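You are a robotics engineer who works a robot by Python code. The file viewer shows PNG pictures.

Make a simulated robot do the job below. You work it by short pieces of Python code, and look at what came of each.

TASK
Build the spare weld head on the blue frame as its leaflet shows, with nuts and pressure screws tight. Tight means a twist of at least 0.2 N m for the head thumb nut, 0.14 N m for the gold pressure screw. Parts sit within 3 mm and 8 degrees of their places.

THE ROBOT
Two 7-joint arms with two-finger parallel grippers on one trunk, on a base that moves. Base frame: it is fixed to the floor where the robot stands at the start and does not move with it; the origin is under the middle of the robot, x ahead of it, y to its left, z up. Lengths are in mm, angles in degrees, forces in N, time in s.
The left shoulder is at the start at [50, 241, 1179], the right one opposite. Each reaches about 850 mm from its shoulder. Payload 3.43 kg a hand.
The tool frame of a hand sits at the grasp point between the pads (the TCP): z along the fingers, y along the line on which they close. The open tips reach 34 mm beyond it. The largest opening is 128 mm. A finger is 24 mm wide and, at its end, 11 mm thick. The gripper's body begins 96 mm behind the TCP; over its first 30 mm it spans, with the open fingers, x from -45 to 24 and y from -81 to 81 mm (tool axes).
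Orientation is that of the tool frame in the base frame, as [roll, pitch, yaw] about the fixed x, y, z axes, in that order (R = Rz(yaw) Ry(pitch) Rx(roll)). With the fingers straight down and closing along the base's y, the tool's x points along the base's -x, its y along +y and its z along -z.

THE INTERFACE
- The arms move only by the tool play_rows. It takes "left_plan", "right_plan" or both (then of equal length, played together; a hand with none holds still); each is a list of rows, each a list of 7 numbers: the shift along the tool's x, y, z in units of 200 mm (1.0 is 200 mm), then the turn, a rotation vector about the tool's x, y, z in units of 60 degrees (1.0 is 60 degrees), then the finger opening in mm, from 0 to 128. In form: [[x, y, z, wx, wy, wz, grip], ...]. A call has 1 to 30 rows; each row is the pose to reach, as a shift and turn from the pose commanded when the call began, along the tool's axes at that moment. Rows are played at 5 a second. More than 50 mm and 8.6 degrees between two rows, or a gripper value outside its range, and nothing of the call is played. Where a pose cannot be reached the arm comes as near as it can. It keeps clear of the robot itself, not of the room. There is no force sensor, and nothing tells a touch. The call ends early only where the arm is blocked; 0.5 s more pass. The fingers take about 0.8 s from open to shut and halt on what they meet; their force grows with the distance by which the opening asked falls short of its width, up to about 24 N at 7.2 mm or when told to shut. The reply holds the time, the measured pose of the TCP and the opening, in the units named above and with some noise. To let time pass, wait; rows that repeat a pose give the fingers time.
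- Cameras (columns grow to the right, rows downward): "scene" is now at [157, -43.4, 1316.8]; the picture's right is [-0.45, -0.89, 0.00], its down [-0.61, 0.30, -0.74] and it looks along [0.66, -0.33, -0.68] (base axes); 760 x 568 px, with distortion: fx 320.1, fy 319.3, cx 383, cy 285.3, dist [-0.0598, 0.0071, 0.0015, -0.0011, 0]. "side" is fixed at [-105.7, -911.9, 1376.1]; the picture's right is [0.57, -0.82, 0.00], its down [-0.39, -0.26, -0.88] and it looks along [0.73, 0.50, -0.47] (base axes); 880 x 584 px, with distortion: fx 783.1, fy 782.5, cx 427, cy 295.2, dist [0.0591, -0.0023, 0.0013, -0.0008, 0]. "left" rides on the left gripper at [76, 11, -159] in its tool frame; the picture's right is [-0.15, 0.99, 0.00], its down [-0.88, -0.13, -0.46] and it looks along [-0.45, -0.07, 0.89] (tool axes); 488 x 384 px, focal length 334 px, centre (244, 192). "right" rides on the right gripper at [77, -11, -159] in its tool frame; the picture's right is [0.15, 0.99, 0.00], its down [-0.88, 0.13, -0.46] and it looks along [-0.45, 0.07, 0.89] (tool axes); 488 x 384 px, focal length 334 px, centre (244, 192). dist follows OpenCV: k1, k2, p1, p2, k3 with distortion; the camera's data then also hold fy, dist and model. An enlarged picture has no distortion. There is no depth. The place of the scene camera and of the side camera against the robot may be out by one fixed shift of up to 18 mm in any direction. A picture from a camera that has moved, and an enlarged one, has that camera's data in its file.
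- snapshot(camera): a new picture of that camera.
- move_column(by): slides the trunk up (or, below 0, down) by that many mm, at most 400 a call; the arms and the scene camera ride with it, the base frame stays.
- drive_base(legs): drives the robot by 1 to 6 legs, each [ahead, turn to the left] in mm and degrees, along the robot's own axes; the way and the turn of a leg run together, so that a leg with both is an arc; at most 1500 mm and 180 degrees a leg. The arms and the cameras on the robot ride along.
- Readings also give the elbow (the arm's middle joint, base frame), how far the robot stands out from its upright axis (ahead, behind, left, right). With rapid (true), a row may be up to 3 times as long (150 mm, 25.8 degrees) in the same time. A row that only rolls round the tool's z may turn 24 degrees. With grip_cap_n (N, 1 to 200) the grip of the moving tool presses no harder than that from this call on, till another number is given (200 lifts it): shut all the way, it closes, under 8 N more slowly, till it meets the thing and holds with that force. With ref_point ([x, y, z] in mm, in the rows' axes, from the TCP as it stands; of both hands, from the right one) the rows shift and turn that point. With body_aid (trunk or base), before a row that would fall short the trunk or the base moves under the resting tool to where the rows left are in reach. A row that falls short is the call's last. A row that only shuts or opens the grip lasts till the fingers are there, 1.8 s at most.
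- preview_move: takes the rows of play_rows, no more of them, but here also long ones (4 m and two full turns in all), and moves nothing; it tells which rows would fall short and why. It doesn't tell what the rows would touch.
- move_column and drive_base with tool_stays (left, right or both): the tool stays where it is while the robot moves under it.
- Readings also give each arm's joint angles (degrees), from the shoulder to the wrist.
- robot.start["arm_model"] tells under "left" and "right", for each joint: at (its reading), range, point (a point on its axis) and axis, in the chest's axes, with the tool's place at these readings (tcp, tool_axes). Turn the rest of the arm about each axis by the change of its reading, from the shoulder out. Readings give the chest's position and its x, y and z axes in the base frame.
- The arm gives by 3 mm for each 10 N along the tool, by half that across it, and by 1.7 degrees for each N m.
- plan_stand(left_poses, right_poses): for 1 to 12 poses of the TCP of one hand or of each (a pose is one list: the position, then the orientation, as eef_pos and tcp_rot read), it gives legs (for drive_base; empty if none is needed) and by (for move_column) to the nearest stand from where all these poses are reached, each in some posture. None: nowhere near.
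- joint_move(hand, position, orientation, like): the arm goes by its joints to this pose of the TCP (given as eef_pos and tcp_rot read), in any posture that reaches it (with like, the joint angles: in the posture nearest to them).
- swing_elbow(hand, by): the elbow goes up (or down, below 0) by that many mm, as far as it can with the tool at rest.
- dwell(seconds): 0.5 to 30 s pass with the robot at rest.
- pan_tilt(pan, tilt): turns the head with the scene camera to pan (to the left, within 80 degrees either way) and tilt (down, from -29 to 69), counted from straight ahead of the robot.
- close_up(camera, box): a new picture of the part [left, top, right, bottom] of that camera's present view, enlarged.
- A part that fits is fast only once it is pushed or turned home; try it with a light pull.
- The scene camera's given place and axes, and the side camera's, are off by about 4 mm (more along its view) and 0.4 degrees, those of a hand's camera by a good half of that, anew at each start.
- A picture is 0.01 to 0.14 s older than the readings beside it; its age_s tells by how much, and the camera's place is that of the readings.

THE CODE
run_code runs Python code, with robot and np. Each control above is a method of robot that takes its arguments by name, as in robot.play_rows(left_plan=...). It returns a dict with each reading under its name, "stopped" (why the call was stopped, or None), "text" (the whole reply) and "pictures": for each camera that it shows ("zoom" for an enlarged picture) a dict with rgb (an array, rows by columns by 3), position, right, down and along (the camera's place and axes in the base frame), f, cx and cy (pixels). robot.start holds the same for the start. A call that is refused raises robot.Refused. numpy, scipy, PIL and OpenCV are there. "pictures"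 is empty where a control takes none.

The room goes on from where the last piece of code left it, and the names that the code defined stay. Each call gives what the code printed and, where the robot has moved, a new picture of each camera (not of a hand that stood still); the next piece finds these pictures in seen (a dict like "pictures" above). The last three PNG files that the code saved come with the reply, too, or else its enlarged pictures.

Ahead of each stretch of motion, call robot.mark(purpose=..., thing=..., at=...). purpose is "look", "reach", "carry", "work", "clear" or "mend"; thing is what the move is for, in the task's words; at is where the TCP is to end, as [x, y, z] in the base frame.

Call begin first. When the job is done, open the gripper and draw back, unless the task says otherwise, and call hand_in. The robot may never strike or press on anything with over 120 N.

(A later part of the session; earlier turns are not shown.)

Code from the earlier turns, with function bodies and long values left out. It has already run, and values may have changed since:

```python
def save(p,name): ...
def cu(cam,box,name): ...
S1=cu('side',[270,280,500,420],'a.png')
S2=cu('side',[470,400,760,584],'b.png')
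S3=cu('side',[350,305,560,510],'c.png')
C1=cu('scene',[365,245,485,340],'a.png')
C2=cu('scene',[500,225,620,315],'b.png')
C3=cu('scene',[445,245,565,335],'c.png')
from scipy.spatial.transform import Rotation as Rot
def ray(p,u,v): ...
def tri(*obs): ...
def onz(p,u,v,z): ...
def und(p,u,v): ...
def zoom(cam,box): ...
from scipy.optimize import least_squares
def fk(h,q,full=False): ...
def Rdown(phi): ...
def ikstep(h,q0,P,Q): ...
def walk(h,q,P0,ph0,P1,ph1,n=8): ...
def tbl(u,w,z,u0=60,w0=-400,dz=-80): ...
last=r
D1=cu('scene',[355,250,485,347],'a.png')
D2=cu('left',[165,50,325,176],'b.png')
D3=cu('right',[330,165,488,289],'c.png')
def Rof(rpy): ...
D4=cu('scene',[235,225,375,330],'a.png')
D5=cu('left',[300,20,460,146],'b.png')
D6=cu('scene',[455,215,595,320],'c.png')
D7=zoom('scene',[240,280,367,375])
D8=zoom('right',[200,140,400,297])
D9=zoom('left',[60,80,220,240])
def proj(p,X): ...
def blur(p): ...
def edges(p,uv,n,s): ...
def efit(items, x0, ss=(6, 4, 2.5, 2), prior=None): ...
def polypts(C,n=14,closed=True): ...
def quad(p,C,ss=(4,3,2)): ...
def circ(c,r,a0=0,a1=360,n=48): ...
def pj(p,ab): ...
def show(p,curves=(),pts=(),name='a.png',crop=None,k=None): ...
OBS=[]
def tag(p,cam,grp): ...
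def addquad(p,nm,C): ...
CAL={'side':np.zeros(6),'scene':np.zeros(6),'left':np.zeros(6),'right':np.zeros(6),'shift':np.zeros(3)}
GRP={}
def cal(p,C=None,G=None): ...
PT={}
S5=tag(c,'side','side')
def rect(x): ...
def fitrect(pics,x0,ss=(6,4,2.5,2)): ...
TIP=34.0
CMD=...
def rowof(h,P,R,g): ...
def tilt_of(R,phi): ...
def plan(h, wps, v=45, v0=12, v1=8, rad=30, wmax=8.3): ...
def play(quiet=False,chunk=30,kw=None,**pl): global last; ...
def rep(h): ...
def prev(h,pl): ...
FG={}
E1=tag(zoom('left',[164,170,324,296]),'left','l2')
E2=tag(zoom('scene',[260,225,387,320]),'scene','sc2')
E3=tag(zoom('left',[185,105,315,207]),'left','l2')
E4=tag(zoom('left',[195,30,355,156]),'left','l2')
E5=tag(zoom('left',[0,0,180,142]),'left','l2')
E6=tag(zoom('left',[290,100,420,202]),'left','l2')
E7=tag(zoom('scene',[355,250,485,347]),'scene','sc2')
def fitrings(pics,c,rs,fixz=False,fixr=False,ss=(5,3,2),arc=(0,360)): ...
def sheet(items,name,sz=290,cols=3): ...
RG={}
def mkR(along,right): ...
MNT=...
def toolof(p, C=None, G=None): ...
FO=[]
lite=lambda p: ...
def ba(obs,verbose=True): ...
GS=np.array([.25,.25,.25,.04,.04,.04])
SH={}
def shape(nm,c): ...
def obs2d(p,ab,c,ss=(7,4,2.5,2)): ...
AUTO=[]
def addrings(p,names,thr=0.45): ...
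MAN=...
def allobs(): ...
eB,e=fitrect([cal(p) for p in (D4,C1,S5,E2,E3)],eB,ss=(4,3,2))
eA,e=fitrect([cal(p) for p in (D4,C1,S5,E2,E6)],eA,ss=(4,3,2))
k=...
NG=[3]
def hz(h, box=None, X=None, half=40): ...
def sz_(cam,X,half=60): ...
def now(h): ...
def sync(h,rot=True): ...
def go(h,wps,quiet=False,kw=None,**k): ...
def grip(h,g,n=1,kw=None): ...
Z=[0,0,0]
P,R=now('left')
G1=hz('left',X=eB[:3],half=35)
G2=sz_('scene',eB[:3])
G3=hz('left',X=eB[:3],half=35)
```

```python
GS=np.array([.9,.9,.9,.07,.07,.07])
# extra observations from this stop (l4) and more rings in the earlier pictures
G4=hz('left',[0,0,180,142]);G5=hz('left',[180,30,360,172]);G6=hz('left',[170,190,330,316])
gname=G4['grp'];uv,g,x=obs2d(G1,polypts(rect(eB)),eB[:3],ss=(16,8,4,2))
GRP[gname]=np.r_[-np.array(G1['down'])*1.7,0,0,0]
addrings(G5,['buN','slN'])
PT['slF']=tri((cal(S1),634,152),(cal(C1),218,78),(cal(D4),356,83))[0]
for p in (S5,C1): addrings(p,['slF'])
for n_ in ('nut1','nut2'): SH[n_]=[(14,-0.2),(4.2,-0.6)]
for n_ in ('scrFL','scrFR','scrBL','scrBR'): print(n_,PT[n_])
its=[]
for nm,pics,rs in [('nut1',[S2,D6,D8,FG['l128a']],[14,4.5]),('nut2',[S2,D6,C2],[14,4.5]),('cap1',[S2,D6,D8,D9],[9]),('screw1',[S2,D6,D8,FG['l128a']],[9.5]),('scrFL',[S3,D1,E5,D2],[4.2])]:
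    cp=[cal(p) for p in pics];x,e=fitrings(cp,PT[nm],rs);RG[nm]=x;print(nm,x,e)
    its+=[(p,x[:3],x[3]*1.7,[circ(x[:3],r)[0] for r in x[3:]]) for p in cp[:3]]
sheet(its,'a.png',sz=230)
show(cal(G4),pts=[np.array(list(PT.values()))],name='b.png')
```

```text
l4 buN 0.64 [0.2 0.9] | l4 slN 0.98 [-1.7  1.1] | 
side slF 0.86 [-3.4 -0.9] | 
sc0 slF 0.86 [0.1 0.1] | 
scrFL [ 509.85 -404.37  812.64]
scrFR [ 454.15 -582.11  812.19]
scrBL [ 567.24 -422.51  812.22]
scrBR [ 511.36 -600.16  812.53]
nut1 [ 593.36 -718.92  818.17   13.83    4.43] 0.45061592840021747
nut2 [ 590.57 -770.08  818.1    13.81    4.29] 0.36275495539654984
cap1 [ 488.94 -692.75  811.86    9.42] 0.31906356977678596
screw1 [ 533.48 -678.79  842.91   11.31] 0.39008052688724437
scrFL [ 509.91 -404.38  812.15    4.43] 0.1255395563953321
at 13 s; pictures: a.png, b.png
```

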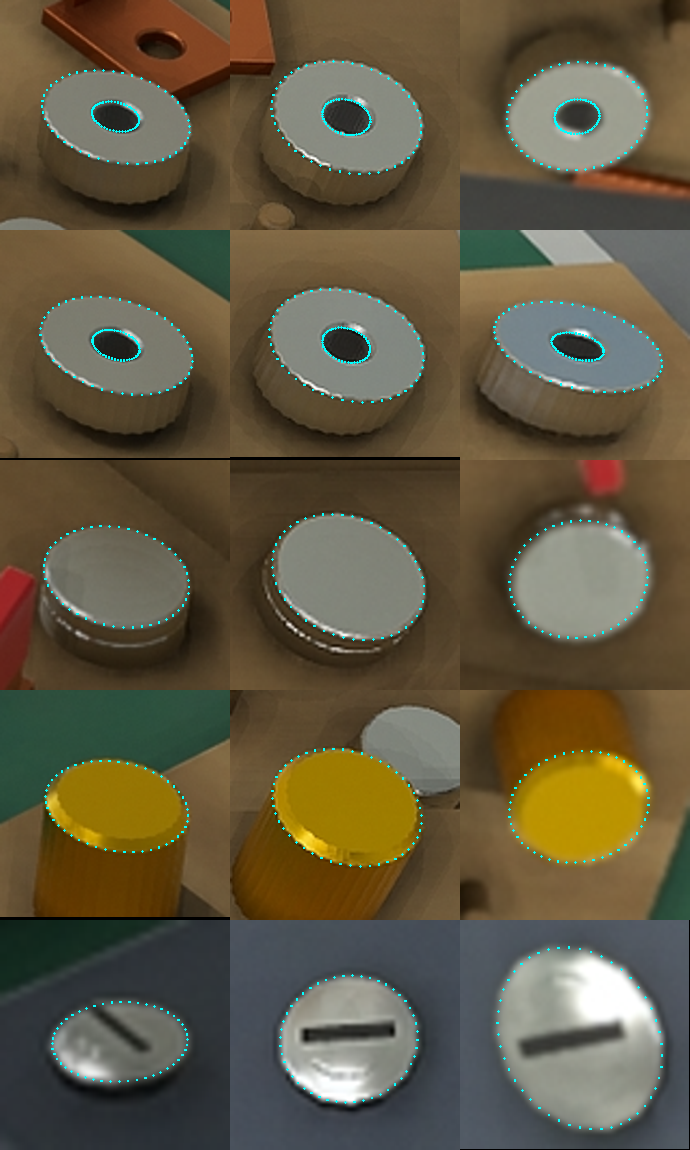

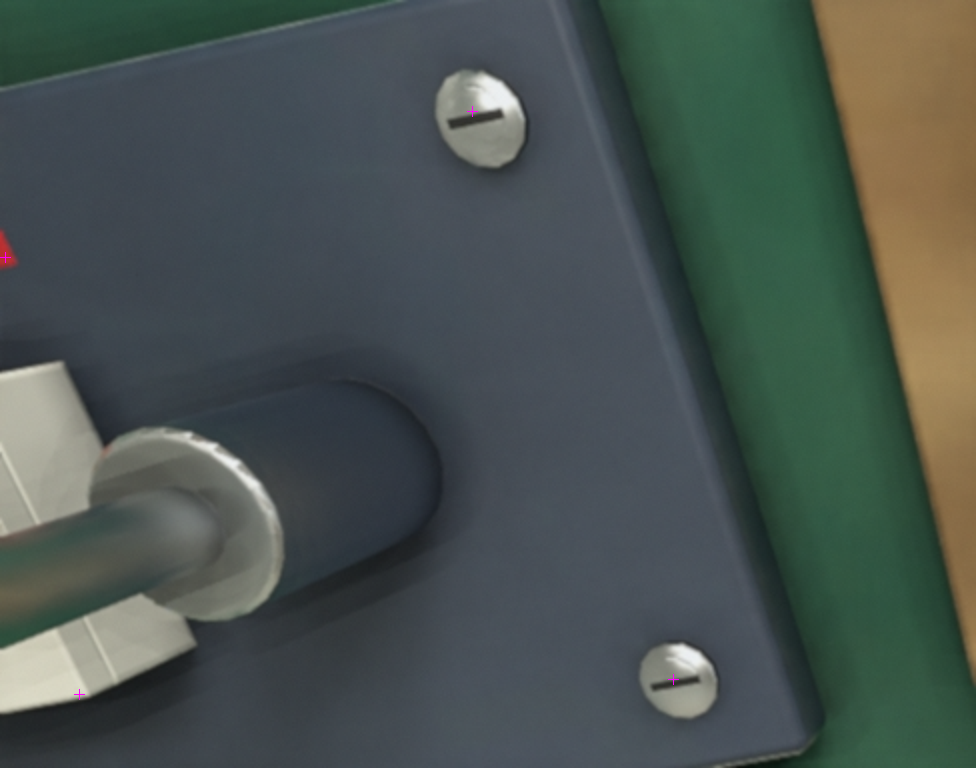

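```python
SH.update(nut1=[(13.85,0),(4.3,-0.3)],nut2=[(13.85,0),(4.3,-0.3)],cap1=[(9.4,0)],cap2=[(9.4,0)],screw1=[(11.3,0)],screw2=[(11.3,0)])
for n_ in ('scrFL','scrFR','scrBL','scrBR'): SH[n_]=[(4.4,0)];PT[n_][2]=812.15
for n_ in ('nut1','nut2','cap1','screw1','scrFL'): PT[n_]=RG[n_][:3].copy()
PT['screw2'][2]=842.9
RECT={'blkA':[-19.5,25.9,13.9],'blkB':[-19.5,25.9,13.9],'nest':[-17.42,76.2,32.2],'red':[-17.42,28.2,12.2],'blk':[-17.42,28.2,12.2]}
PT['blkA']=eA[:3].copy();PT['blkB']=eB[:3].copy()
def shape(nm,c=None):
    c=PT[nm] if c is None else c
    if nm in RECT: return polypts(rect([*c,*RECT[nm]]),n=16)
    ab=[circ(np.array(c)+[0,0,dz],r) for r,dz in SH[nm]]
    return np.concatenate([a for a,b in ab]),np.concatenate([b for a,b in ab])
for p,ns in [(S2,['nut1','nut2','cap1','screw1','screw2']),(D6,['nut1','nut2','cap1','cap2','screw1','screw2']),(C2,['nut2','screw1']),(D8,['nut1','cap1','cap2','screw1','screw2','scrBR']),(D9,['nut1','cap1','screw1','scrFR']),
  (S3,['scrFL','scrFR','scrBR']),(C3,['scrFL','scrFR','scrBL']),(D1,['scrFL','scrFR','scrBL','scrBR']),(E7,['scrFL','scrFR','scrBL','scrBR']),(D2,['scrFL','scrFR','scrBL']),(D3,['scrBR']),(E5,['scrFL','scrBL']),(G4,['scrFL','scrBL']),
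  (D4,['blkA','blkB']),(C1,['blkA','blkB']),(S5,['blkA','blkB']),(E2,['blkA','blkB']),(E3,['blkB']),(E6,['blkA']),(G1,['blkB'])]: addrings(p,ns)
MAN.append((G1,'elB',np.array([547.,602])/2))
ba(allobs())
for n_ in ('nest','red','blk'): PT[n_]=np.mean([PT[n_+s] for s in ['FL','FR','BR','BL']],0)
for k in sorted(PT): print(k,PT[k])
for p in (E3,G1):
    P,R=toolof(p);print('finger tip',P+R[:,2]*TIP,np.degrees(Rot.from_matrix(R@Rdown(160.42).T).as_rotvec()))
```

```text
side nut1 1.0 [0.4 0.3] | side nut2 0.99 [-0.4 -0. ] | side cap1 1.0 [0.  0.2] | side screw1 0.92 [0.2 0.2] | side screw2 0.96 [0.2 1.3] | 
sc1 nut1 0.98 [ 0.7 -0.7] | sc1 nut2 1.0 [ 0.4 -0.6] | sc1 cap1 0.98 [ 0.3 -0.1] | sc1 cap2 0.73 [-0.1 -0.1] | sc1 screw1 0.92 [ 0.5 -0.3] | sc1 screw2 0.96 [2.1 0.7] | 
sc0 nut2 1.0 [-0.2 -0.4] | sc0 screw1 0.9 [ 0.  -0.3] | 
r1 nut1 1.0 [0.6 0.1] | r1 cap1 1.0 [0.6 0.4] | r1 cap2 1.0 [ 0.5 -0. ] | r1 screw1 0.94 [ 0.6 -0.1] | r1 screw2 1.0 [ 0.3 -0.5] | r1 scrBR 1.0 [0.3 0. ] | 
l1 nut1 1.0 [ 0.1 -0.2] | l1 cap1 1.0 [ 0.5 -0.4] | l1 screw1 1.0 [ 0.3 -0.4] | l1 scrFR 1.0 [ 0.1 -0.3] | 
side scrFL 1.0 [-0.1  0.1] | side scrFR 1.0 [-0.   0.3] | side scrBR 1.0 [-0.1  0.1] | 
sc0 scrFL 1.0 [-0.1  0.1] | sc0 scrFR 0.98 [-0.   0.3] | sc0 scrBL 1.0 [-0.3  0.1] | 
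sc1 scrFL 1.0 [-0.1  0.1] | sc1 scrFR 1.0 [0.1 0.5] | sc1 scrBL 1.0 [-0.4  0.2] | sc1 scrBR 0.94 [-0.1  0.1] | 
sc2 scrFL 1.0 [-0.2 -0. ] | sc2 scrFR 1.0 [0.  0.4] | sc2 scrBL 1.0 [-0.5  0.1] | sc2 scrBR 0.92 [-0.1  0. ] | 
l1 scrFL 1.0 [0.1 0.1] | l1 scrFR 1.0 [ 0.2 -0.1] | l1 scrBL 1.0 [ 0.2 -0.2] | 
r1 scrBR 1.0 [0.5 0.1] | 
l2 scrFL 0.98 [-0.1  0.2] | l2 scrBL 1.0 [ 0.2 -0.3] | 
l4 scrFL 0.96 [2.7 3.2] | l4 scrBL 1.0 [2.5 0.3] | 
sc1 blkA 0.92 [-0.5  1.1] | sc1 blkB 0.92 [-0.1  0.2] | 
sc0 blkA 0.94 [0.5 0.9] | sc0 blkB 0.94 [0.2 0.7] | 
side blkA 0.92 [-2.5  1.3] | side blkB 0.53 [-1.   0.8] | 
sc2 blkA 0.92 [-0.7  1.3] | sc2 blkB 0.92 [-0.3  0.2] | 
l2 blkB 0.88 [-0.3  0.1] | 
l2 blkA 0.94 [-0.2 -2.3] | 
l4 blkB 0.91 [ 0.1 -0.4] | 
side [-1.39  0.56 -2.28  0.09  0.04 -0.15] +- [2.14 2.24 2.57 0.11 0.09 0.1 ]
scene [-1.32 -1.75  4.05  0.07 -0.29  0.12] +- [2.31 2.01 2.45 0.12 0.11 0.08]
left [ 0.34 -1.47  4.31  0.05 -0.05 -0.25] +- [0.7  0.7  0.71 0.1  0.1  0.06]
right [-0.35 -1.17  2.93 -0.04  0.11 -0.09] +- [0.8  0.81 0.73 0.14 0.13 0.07]
shift [8.48 7.76 0.66] +- [2.4  2.42 2.54]
fleft [ 0.12 -0.02 -0.1 ] +- [0.61 0.61 0.62]
fright [-0.16  0.01 -0.63] +- [0.6  0.61 0.62]
fg [11.55  0.87] +- [0.13 0.09]
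l0 [-0.44  0.06 -0.07 -0.    0.01  0.01]
l1 [ 0.4  -0.18 -0.24 -0.02 -0.    0.01]
l2 [ 0.53 -0.32 -0.24 -0.01 -0.02  0.02]
l4 [-0.98  0.57  0.16  0.01  0.02 -0.02]
r1 [ 0.17 -0.14  0.54  0.02 -0.02 -0.03]
sc0 [ 0.75 -0.33  0.06  0.01 -0.01 -0.01]
sc1 [-0.04  0.   -0.13  0.   -0.    0.01]
sc2 [-0.    0.13 -0.07 -0.01  0.    0.  ]
pt sd [0.91 0.84 1.05] fingers [[-0.1, -0.1], [0.2, -1.1], [-0.6, -1.2], [-0.2, 2.1], [0.1, 0.7], [0.1, 0.0], [0.3, 1.0], [-0.5, -0.4], [-0.2, -1.0], [0.1, -0.0], [-1.0, -0.1], [0.2, 0.2]]
sc1 18 0.34 [] | l1 17 0.5 [('postR', 3.0)] | r1 9 0.31 [] | side 15 0.19 [] | sc0 16 0.26 [] | sc2 16 0.17 [] | side 14 0.41 [] | sc0 15 0.37 [] | side 7 0.19 [] | sc0 3 0.27 [] | side 3 0.2 [] | sc0 3 0.29 [] | l0 3 0.44 [] | sc1 10 0.63 [] | l1 5 0.29 [] | sc1 8 0.16 [] | l2 6 0.56 [] | l2 2 0.45 [] | sc2 8 0.38 [] | l2 2 0.39 [] | l4 2 0.69 [] | sc1 2 0.1 [] | l2 2 0.35 [] | l1 1 0.05 [] | l4 2 0.33 [] | side 3 0.28 [] | r1 6 0.1 [] | l1 4 0.2 [] | l4 2 0.19 [] | l2 1 0.15 [] | 
blk [ 473.74 -515.92  810.14]
blkA [ 641.15 -301.78  834.14]
blkB [ 618.26 -365.89  834.26]
blkBL [ 483.77 -504.28  809.99]
blkBR [ 475.21 -531.08  810.26]
blkFL [ 472.11 -500.74  810.16]
blkFR [ 463.88 -527.56  810.14]
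buF [ 707.39 -405.43  822.78]
buN [ 569.91 -353.14  822.67]
cap1 [ 489.82 -693.03  811.35]
cap2 [ 556.2  -718.93  811.49]
elA [ 642.19 -298.33  865.04]
elB [ 619.99 -362.35  864.94]
lugK [ 633.08 -715.18  808.  ]
lugR [ 457.32 -670.83  807.86]
nest [ 511.34 -502.47  831.25]
nestBL [ 538.14 -470.97  831.31]
nestBR [ 515.31 -543.68  831.18]
nestFL [ 507.34 -461.21  831.32]
nestFR [ 484.56 -534.01  831.19]
nut1 [ 594.27 -719.34  817.82]
nut2 [ 591.48 -770.25  817.77]
plA [ 684.45 -321.99  864.16]
plB [ 662.22 -385.97  863.78]
postL [ 531.25 -439.5   933.02]
postR [ 491.72 -565.24  932.81]
red [ 487.97 -469.92  810.48]
redBL [ 497.89 -458.3   810.67]
redBR [ 489.64 -485.2   810.31]
redFL [ 486.38 -454.67  810.53]
redFR [ 477.99 -481.53  810.39]
redR [ 588.68 -100.97  823.66]
scrBL [ 567.9  -422.63  811.98]
scrBR [ 512.18 -600.38  811.71]
scrFL [ 510.64 -404.68  811.91]
scrFR [ 454.88 -582.38  811.62]
screw1 [ 534.29 -679.11  842.53]
screw2 [ 510.02 -742.82  842.47]
slF [ 726.99 -352.22  822.79]
slN [ 596.   -310.32  822.68]
spA [ 545.36 -272.05  854.6 ]
spB [ 522.59 -336.18  854.49]
topL [684.32   7.5  824.2 ]
topR [ 647.65 -119.08  823.86]
trayFR [ 727.84 -445.36  802.86]
trayNL [ 529.41 -230.54  802.22]
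trayNR [ 483.86 -358.14  802.27]
finger tip [ 616.48 -366.82  849.74] [ 0.04 -0.08  0.77]
finger tip [ 619.08 -364.54  830.61] [0.16 0.03 0.  ]
at 13 s; pictures: none, as the robot has not moved
```

```python
ACC={'left':np.array([-1.42,-1.63,-2.04]),'right':np.zeros(3)}
def setpose(p,h):
    c=CMD[h];t,M=MNT[h];Rc=c['R']@M;p['rep']=np.array(p['position'])
    p.update(position=c['P']+c['R']@(t-CAL['f'+h]),right=Rc[:,0],down=Rc[:,1],along=Rc[:,2]);return p
def base_pic(h):
    c=CMD[h];return setpose(dict(cam=h,grp=h[0]+str(NG[0]),f=334.5,cx=244.,cy=192.,position=np.zeros(3)),h)
def hz(h,box=None,X=None,half=40):
    if X is not None:
        p0=cal(base_pic(h));uv=proj(p0,X);hw=min(243,max(41,half*p0['f']/((np.array(X)-p0['position'])@p0['along'])));hh=hw*384/488
        u=np.clip(uv[0],hw,488-hw);v=np.clip(uv[1],hh,384-hh);box=[u-hw,v-hh,u+hw,v+hh]
    return setpose(tag(zoom(h,box),h,h[0]+str(NG[0])),h)
def hidden(h,X,P=None,R=None):
    # True where the fingers or the gripper's body hide X from the hand camera
    c=CMD[h];x=(np.atleast_2d(X)-c['P'])@c['R'];o=MNT[h][0]+MNT[h][1]@CAL[h][:3];g=max(last[h+'_gripper_width'],0)/2
    s=np.linspace(0.02,1,160)[None,:,None];q=o+(x[:,None,:]-o)*s
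    ay=np.abs(q[...,1]);th=np.where(q[...,2]>-2,12.5,18)
    fing=(np.abs(q[...,0])<14)&(ay>g-1)&(ay<g+th)&(q[...,2]<35.5)
    body=(q[...,0]<24)&(q[...,2]<-93)
    return (fing|body).any(1)
TRK=[]
def locate(h,names,apply=True,ss=(12,7,4,2.5),thr=0.55,keep=False,sp=1.2,sr=0.06):
    gn=h[0]+str(NG[0]);GRP.pop(gn,None);p0=cal(base_pic(h));ob=[];msg=[]
    for nm in names:
        a,b=shape(nm);uv=proj(p0,a);ok=(uv[:,0]>3)&(uv[:,0]<485)&(uv[:,1]>3)&(uv[:,1]<381)&~hidden(h,a)
        if ok.mean()<0.45: continue
        ext=np.linalg.norm(a-PT[nm],axis=1).max()
        p=hz(h,X=PT[nm],half=max(45,ext*1.7));m,g,x=obs2d(p,(a[ok],b[ok]),PT[nm],ss=ss)
        msg.append(f'{nm}:{g:.2f}')
        if g>thr: ob.append((p,nm,m,(a[ok],b[ok])))
    if not ob: print('no landmark',msg);return None
    sig=np.array([sp]*3+[sr]*3)
    def f(g):
        r=np.concatenate([(proj(cal(lite(p),G={gn:g}),PT[nm])-m)/p['f']*np.linalg.norm(PT[nm]-p['position'])/0.12 for p,nm,m,ab in ob])
        return np.r_[r/np.sqrt(np.sqrt(1+(r/2)**2)),g/sig]
    o=least_squares(f,np.zeros(6));g=o.x
    res=[np.linalg.norm((proj(cal(lite(p),G={gn:g}),PT[nm])-m)/p['f']*np.linalg.norm(PT[nm]-p['position'])) for p,nm,m,ab in ob]
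    GRP[gn]=g;P,R=toolof(ob[0][0]);c=CMD[h];dP=P-c['P'];sd=np.sqrt(np.diag(np.linalg.inv(o.jac.T@o.jac)))
    print('locate',h,' '.join(msg),'| res',np.array(res),'| tip',P+R[:,2]*TIP,'dP',dP,'dR',g[3:],'sd',sd[:3],'vs pure',dP+ACC[h])
    TRK.append((h,gn,dP+ACC[h],g[3:],c['phi']))
    if keep:
        for p,nm,m,ab in ob: AUTO.append((p,nm,m,0.8))
    if apply:
        ACC[h]=ACC[h]+dP;c['P']=P
        g2=gn+'_';GRP[g2]=g
        for p,nm,m,ab in ob: p['grp']=g2
        GRP[gn]=np.r_[R@(MNT[h][0]-CAL['f'+h])-c['R']@(MNT[h][0]-CAL['f'+h]),g[3:]]
    return P,R
NG[0]+=1
locate('left',['blkB','blkA','buN','slN','scrFL','scrBL','buF'])
tgt=np.r_[PT['blkB'][:2],829.3]
go('left',[dict(tip=tgt,g=32)],quiet=True)
grip('left',17)
locate('left',['blkA','buN','slN','scrFL','scrBL','buF'],apply=False)
H1=hz('left',X=PT['blkB'],half=35);H2=sz_('scene',PT['blkB'])
show(cal(H1),[shape('blkB')[0]],[PT['elB']],name='a.png');show(cal(H2),[shape('blkB')[0]],[PT['elB']],name='b.png',crop=(230,180,530,380))
```

```text
locate left blkB:0.72 blkA:0.81 buN:0.54 slN:1.00 scrFL:0.96 scrBL:1.00 | res [0.02 0.08 0.03 0.02 0.04] | tip [ 619.06 -364.51  830.71] dP [1.39 1.12 1.11] dR [ 0.02 -0.02 -0.04] sd [0.22 0.22 0.15] vs pure [-0.03 -0.51 -0.93]
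left t 14.3 tip [ 617.2 -366.4  829.8] err [-1.06 -0.51  0.5 ] [ 0.   -0.   -0.02] w 25.1 q [90.2, 26.5, -104.2, 94.7, -91.0, 76.0, -113.0] chest z 1177.2
locate left blkA:0.91 buN:0.56 slN:1.00 scrFL:1.00 scrBL:1.00 | res [0.06 0.2  0.04 0.05 0.08] | tip [ 617.56 -365.82  829.11] dP [-0.7   0.05 -0.19] dR [ 0.02 -0.   -0.03] sd [0.22 0.21 0.16] vs pure [-0.73 -0.46 -1.13]
at 14 s; pictures: scene, left, side, a.png, b.png
```

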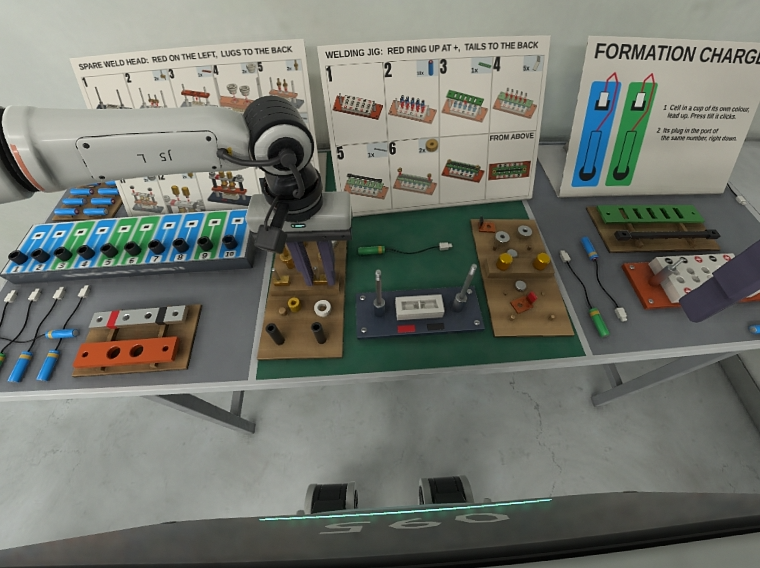

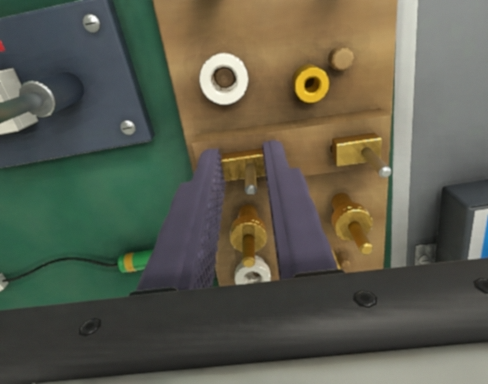

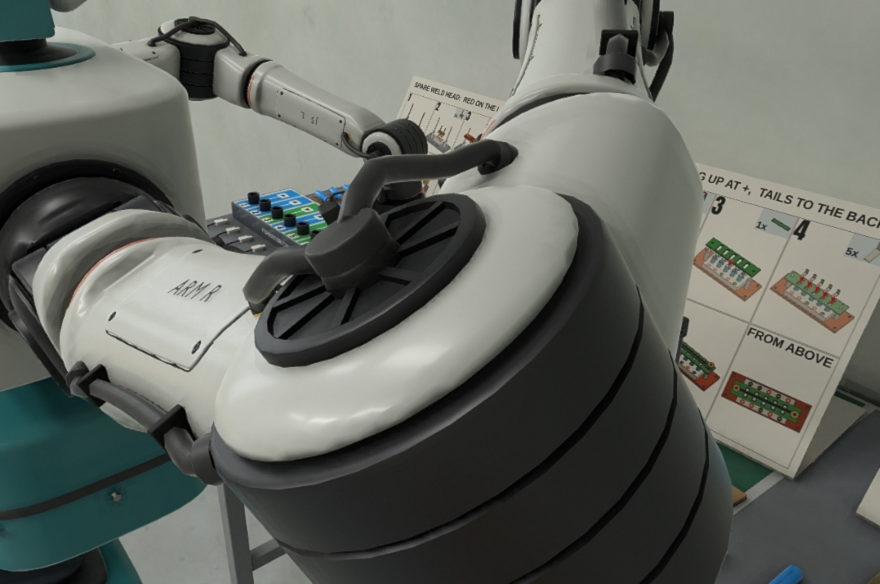

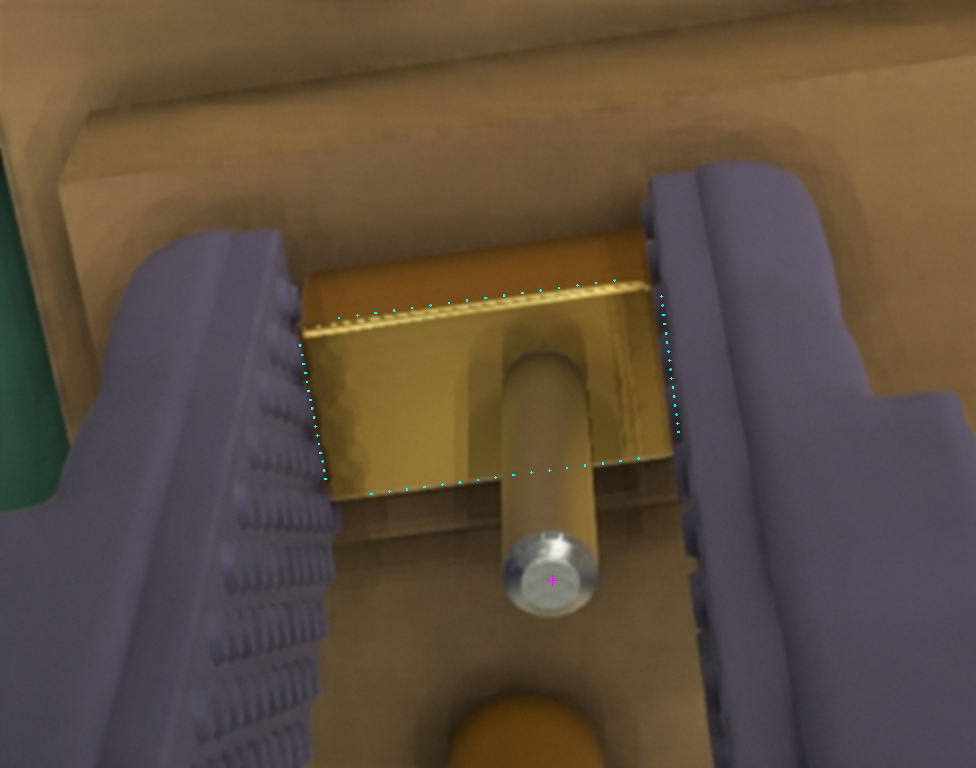

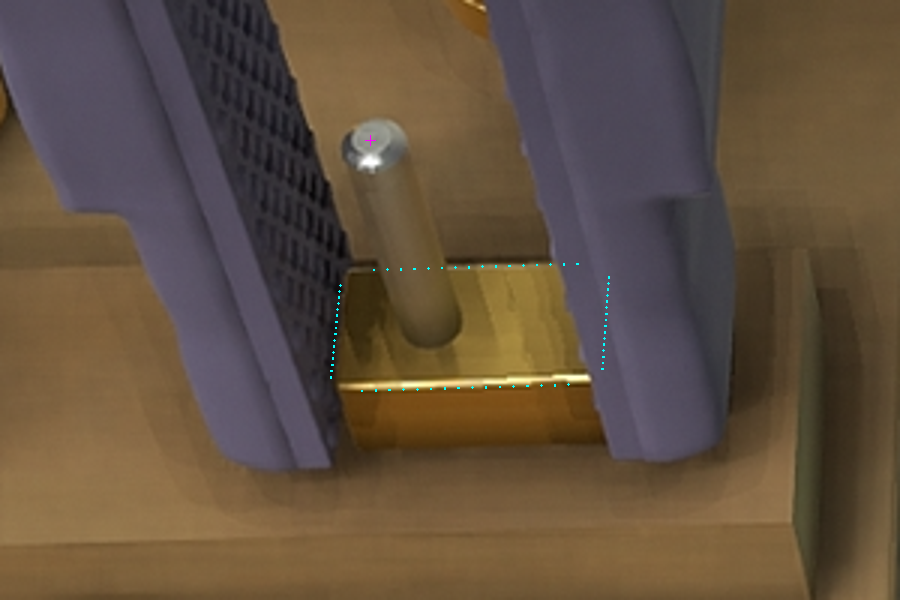

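```python
FYAW=-17.43
Wd=np.array([np.cos(np.radians(FYAW)),np.sin(np.radians(FYAW)),0]);Ud=np.array([-Wd[1],Wd[0],0])
def fw(u,w,z): return np.r_[PT['nest'][:2],0]+Ud*u+Wd*w+[0,0,z]
def uw(X): d=np.array(X)-np.r_[PT['nest'][:2],0];return np.array([d@Ud,d@Wd,d[2]])
print('posts',uw(PT['postL']),uw(PT['postR']))
def fitheld_rect(p,x0):
    q=cal(p);x0=np.array(x0,float)
    def fn(y):
        a,b=polypts(rect([y[0],y[1],x0[2],y[2],x0[4],x0[5]]),n=16);return proj(q,a),proj(q,b)
    y,e=efit([(q,fn)],[x0[0],x0[1],x0[3]],(6,4,2.5,2));return np.r_[y[:2],x0[2],y[2],x0[4:]],e
P,R=toolof(H1);x,e=fitheld_rect(H1,[*PT['blkB'],-19.5,25.5,13.9]);held=R.T@(x[:3]-P);print(x,e,held)
held[1]=0
def tipfor(X,phi,held,dz=0):
    R=Rdown(phi);return np.array(X)-R@held+R[:,2]*TIP+[0,0,dz]
def tipnow(h): return CMD[h]['P']+CMD[h]['R'][:,2]*TIP
robot.mark(purpose='carry',thing='electrode',at=[507,-517,866])
ph=360+FYAW;T=tipfor(fw(-15.1,0,837),ph,held);t0=tipnow('left');p0=CMD['left']['phi']
pl=plan('left',[dict(d=[0,0,34],v=14,r=5),dict(tip=[t0[0],t0[1],985],phi=p0+35,r=45),dict(tip=[T[0],T[1],985],phi=ph-35,r=45),dict(tip=[T[0],T[1],872],phi=ph,r=5),dict(tip=[T[0],T[1],858])])
prev('left',pl);NG[0]+=1;play(left=pl)
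locate('left',['nest','red','blk','scrFL','scrFR','scrBL','scrBR'],keep=False)
H3=hz('left',X=fw(-15,0,845),half=45);H4=sz_('scene',fw(-15,0,845))
P,R=CMD['left']['P'],CMD['left']['R'];bx=[*(P+R@held),FYAW,25.9,13.9]
show(cal(H3),[polypts(rect(bx))[0],shape('nest')[0]],name='a.png');show(cal(H4),[polypts(rect(bx))[0],shape('nest')[0]],name='b.png',crop=(180,150,580,420))
```

```text
posts [ 66.03   0.14 933.02] [-65.77   0.08 932.81]
[ 618.29 -366.32  834.26  -19.57   25.5    13.9 ] 0.21632546026656413 [-0.85 -0.22 28.85]
26 rows; left hand would fall short: row 25, 26 (row 25: joint 7 at its end (1 is at the shoulder); short by 8.0 mm and 102.0 degrees; another posture of the arm reaches the last pose; with body_aid the robot looks for a place from which the rows are in reach)
left t 20.0 tip [ 507.6 -517.   859.8] err [-0.03  0.13  1.8 ] [-0.    0.   -0.27] w 25.1 q [104.4, -5.7, -115.4, 83.9, -71.3, 65.8, 82.9] chest z 1178.8
locate left nest:0.88 blk:0.44 scrFL:0.60 scrFR:1.00 scrBL:0.98 scrBR:1.00 | res [0.38 0.16 0.12 0.16 0.13] | tip [ 507.12 -517.74  858.65] dP [-0.5  -0.61  0.65] dR [-0.01  0.02 -0.07] sd [0.25 0.25 0.17] vs pure [-0.53 -1.11 -0.28]
at 20 s; pictures: scene, left, side, a.png, b.png
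```

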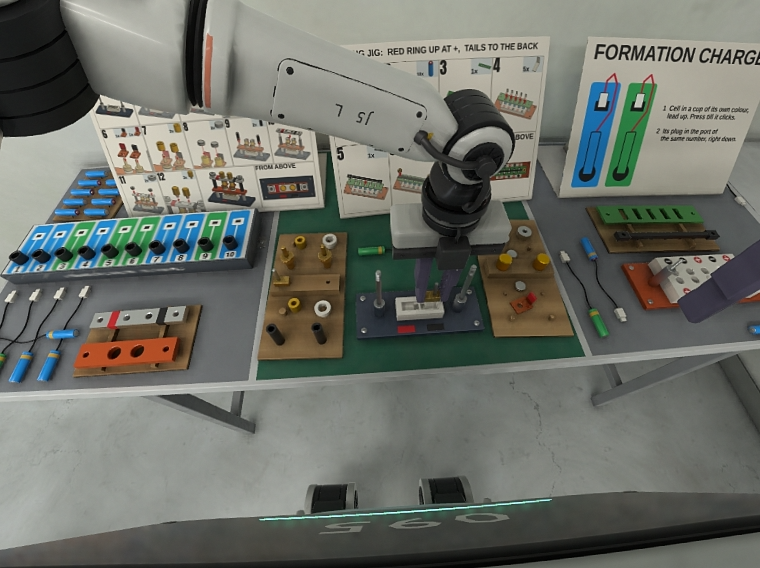

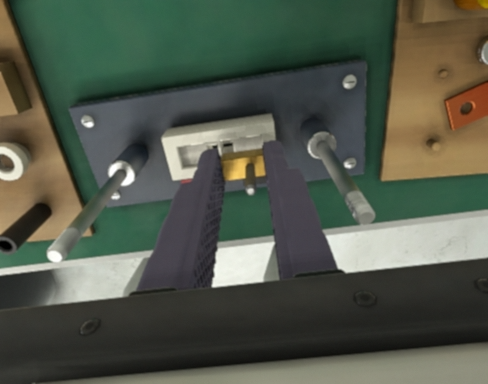

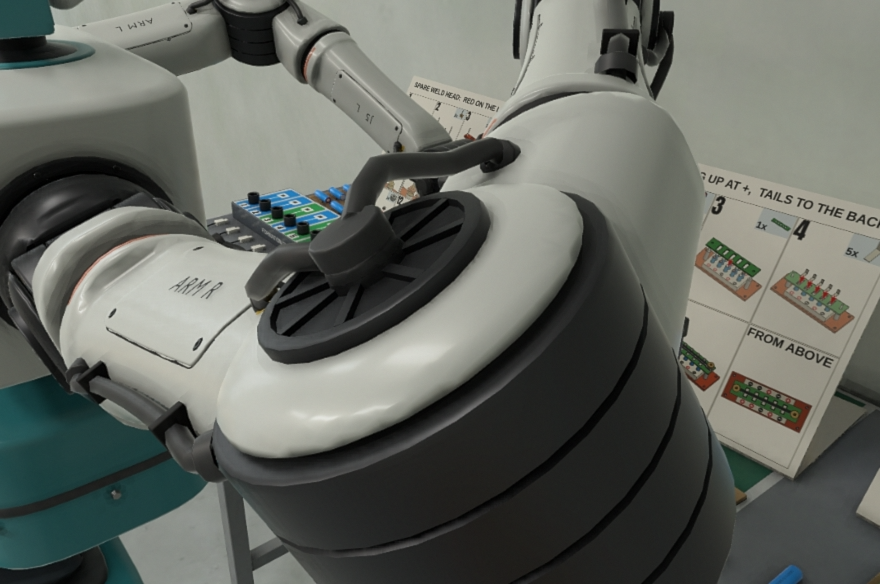

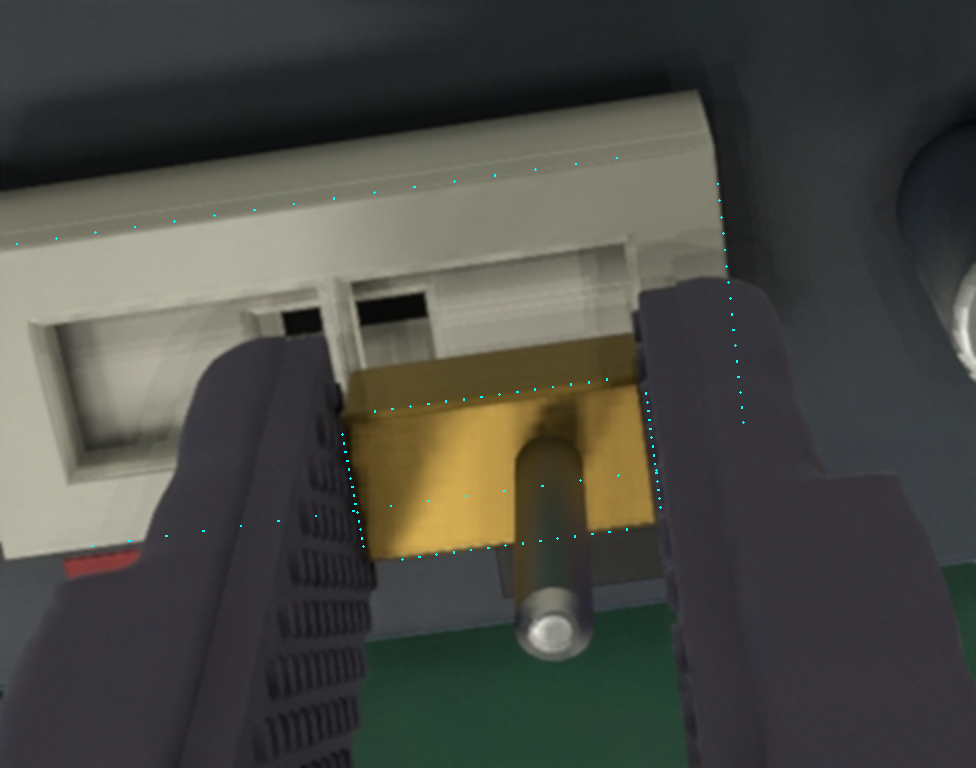

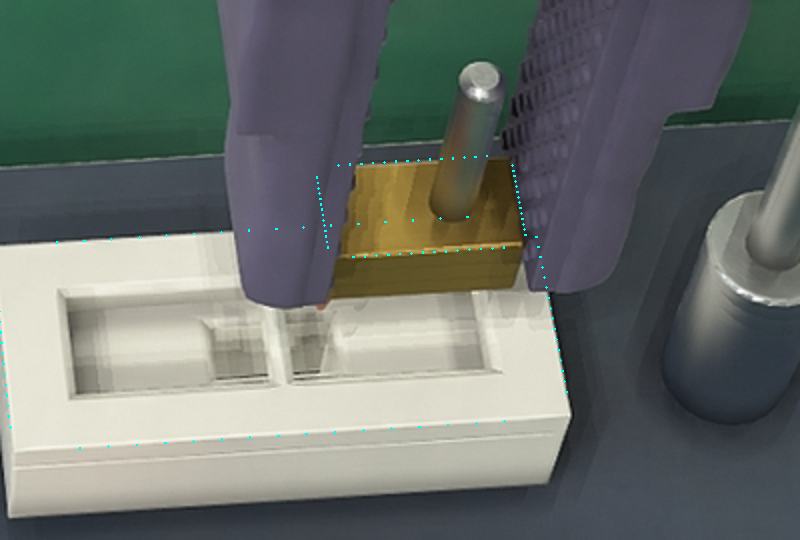

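```python
go('left',[dict(tip=[T[0],T[1],848],v=8,r=3),dict(tip=[T[0],T[1],832.6],v=5)],v0=8,v1=3)
locate('left',['nest','red','blk','scrFL','scrFR','scrBL','scrBR'],apply=False)
H3=hz('left',X=fw(-15,0,838),half=45);H4=sz_('scene',fw(-15,0,838))
bx=[*fw(-15.1,0,837.2),FYAW,25.9,13.9]
show(cal(H3),[polypts(rect(bx))[0],shape('nest')[0]],[fw(-19,0,867.9)],name='a.png');show(cal(H4),[polypts(rect(bx))[0],shape('nest')[0]],[fw(-19,0,867.9)],name='b.png',crop=(180,150,580,420))
```

```text
left t 21.3 tip [ 507.8 -515.9  833.6] err [0.17 1.23 1.  ] [-0.    0.   -0.27] w 25.1 q [101.7, -6.4, -117.5, 83.0, -73.2, 63.6, 83.2] chest z 1178.9
locate left nest:0.84 blk:0.76 scrFL:0.33 scrFR:1.00 scrBL:1.00 scrBR:1.00 | res [0.2  0.22 0.22 0.06 0.27] | tip [ 507.92 -516.62  833.04] dP [0.29 0.51 0.44] dR [-0.02 -0.   -0.13] sd [0.23 0.23 0.17] vs pure [-0.24 -0.6   0.15]
at 21 s; pictures: scene, left, side, a.png, b.png
```

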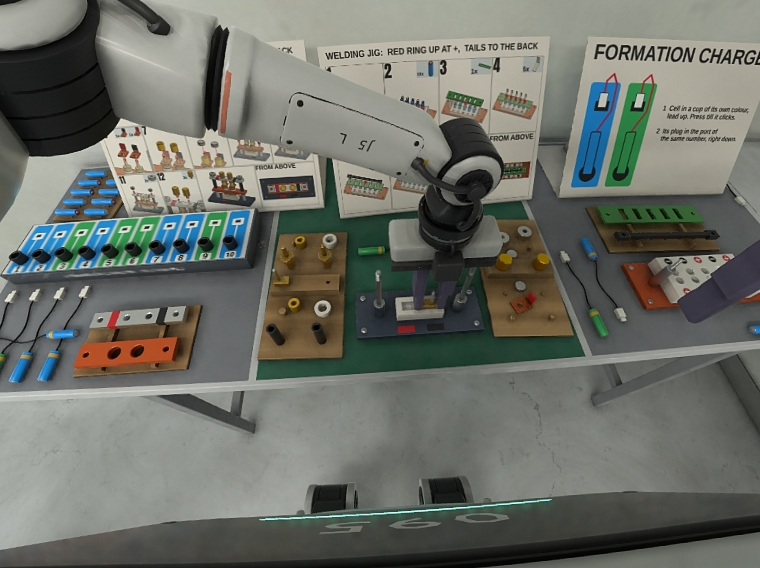

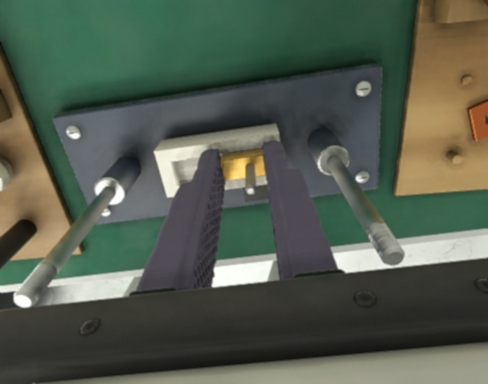

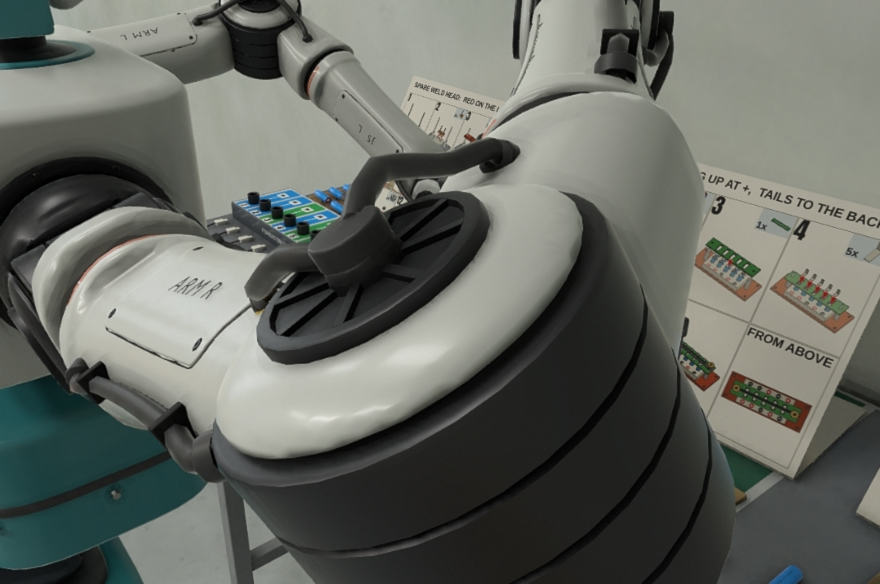

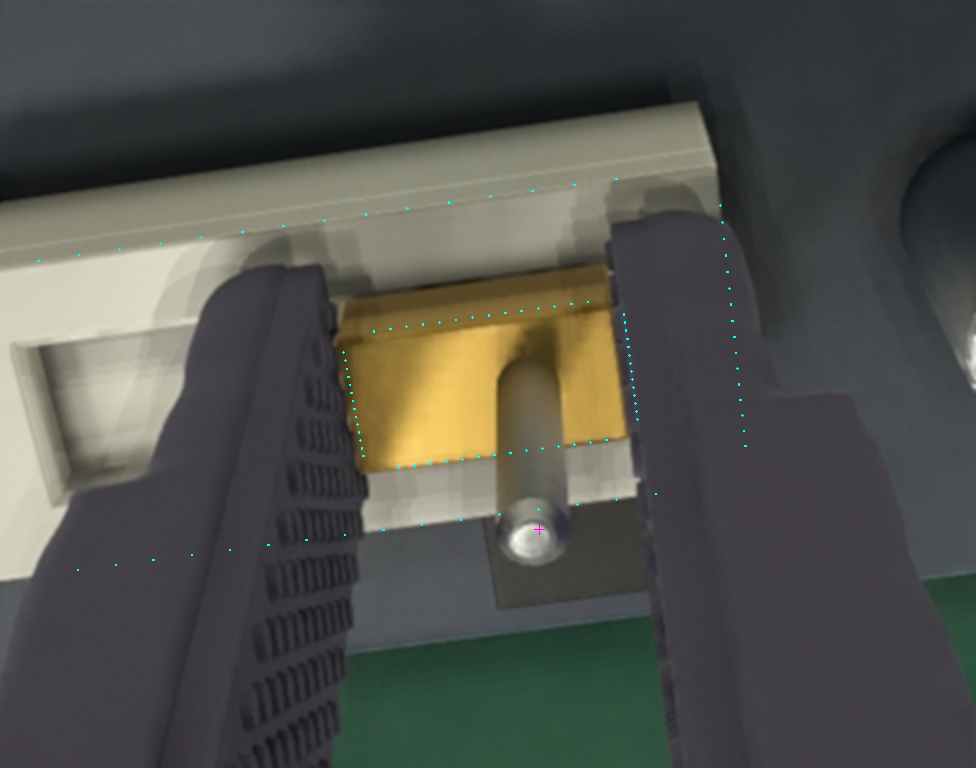

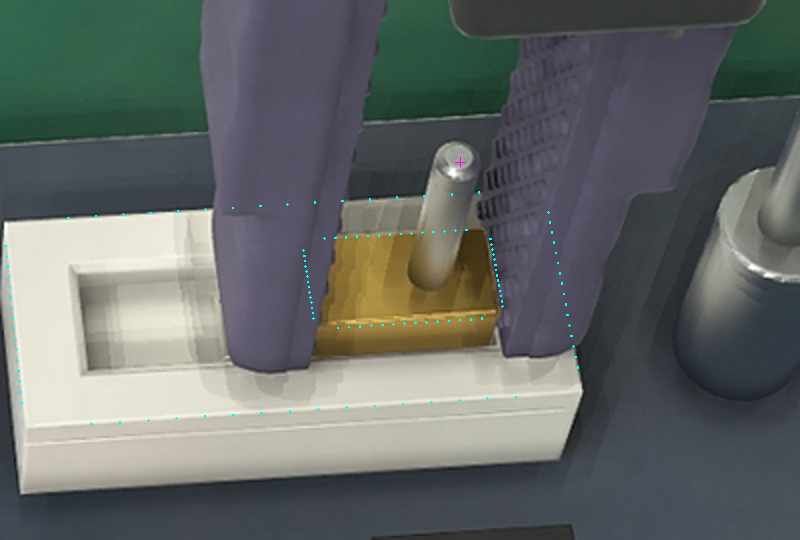

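```python
def hold(h,g,n=1): c=CMD[h];return [(c['P'],c['R'],c['phi'],g)]*n
def relplan(h,g,wps,**k):
    CMD[h]['g']=g;return hold(h,g)+plan(h,wps,**k)
def run(h,pl,**k): NG[0]+=1;return play(**{h:pl},**k)
robot.mark(purpose='clear',thing='electrode',at=[507,-517,867]);grip('left',35)
robot.mark(purpose='reach',thing='second electrode',at=[641,-302,863])
A=PT['blkA'];t0=tipnow('left');p0=CMD['left']['phi'];ph=270-19.5
go('left',[dict(d=[0,0,42],v=25,r=5),dict(tip=[t0[0],t0[1],965],phi=p0-15,r=35),dict(tip=[A[0],A[1],965],phi=ph+10,g=28,r=45),dict(tip=[A[0],A[1],880],phi=ph,r=5),dict(tip=[A[0],A[1],842])])
locate('left',['blkA','buN','slN','spA','spB','slF','buF','scrBL'])
H3=hz('left',X=A,half=45);H4=sz_('scene',fw(-15,0,838))
bx=[*fw(-15.1,0,837.2),FYAW,25.9,13.9]
x,e=fitheld_rect(H3,[*A,-19.5,25.9,13.9]);print(x,e)
show(cal(H3),[polypts(rect(x))[0]],[PT['elA']],name='a.png');show(cal(H4),[polypts(rect(bx))[0],shape('nest')[0]],[fw(-19,0,867.9)],name='b.png',crop=(180,150,580,420))
```

```text
left t 22.0 tip [ 507.8 -515.9  833.6] err [0.17 1.23 1.  ] [-0.    0.   -0.27] w 34.8 q [101.8, -6.4, -117.5, 83.1, -73.3, 63.6, 83.2] chest z 1178.8
left t 25.6 tip [ 642.19 -300.46  842.6 ] err [1.15 1.28 0.6 ] [0.07 0.19 0.1 ] w 29.3 q [96.8, 36.2, -111.5, 98.9, -86.9, 72.0, -30.0] chest z 1181.0
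locate left blkA:0.64 buN:0.49 slN:1.00 spA:0.68 spB:0.55 slF:0.84 buF:0.39 | res [0.08 0.13 0.05 0.06] | tip [ 641.16 -300.88  841.37] dP [ 0.01  0.9  -0.63] dR [0.01 0.01 0.02] sd [0.23 0.22 0.16] vs pure [-0.51 -0.21 -0.91]
[ 641.12 -301.8   834.14  -19.38   25.9    13.9 ] 0.17089417573030852
at 26 s; pictures: scene, left, side, a.png, b.png
```

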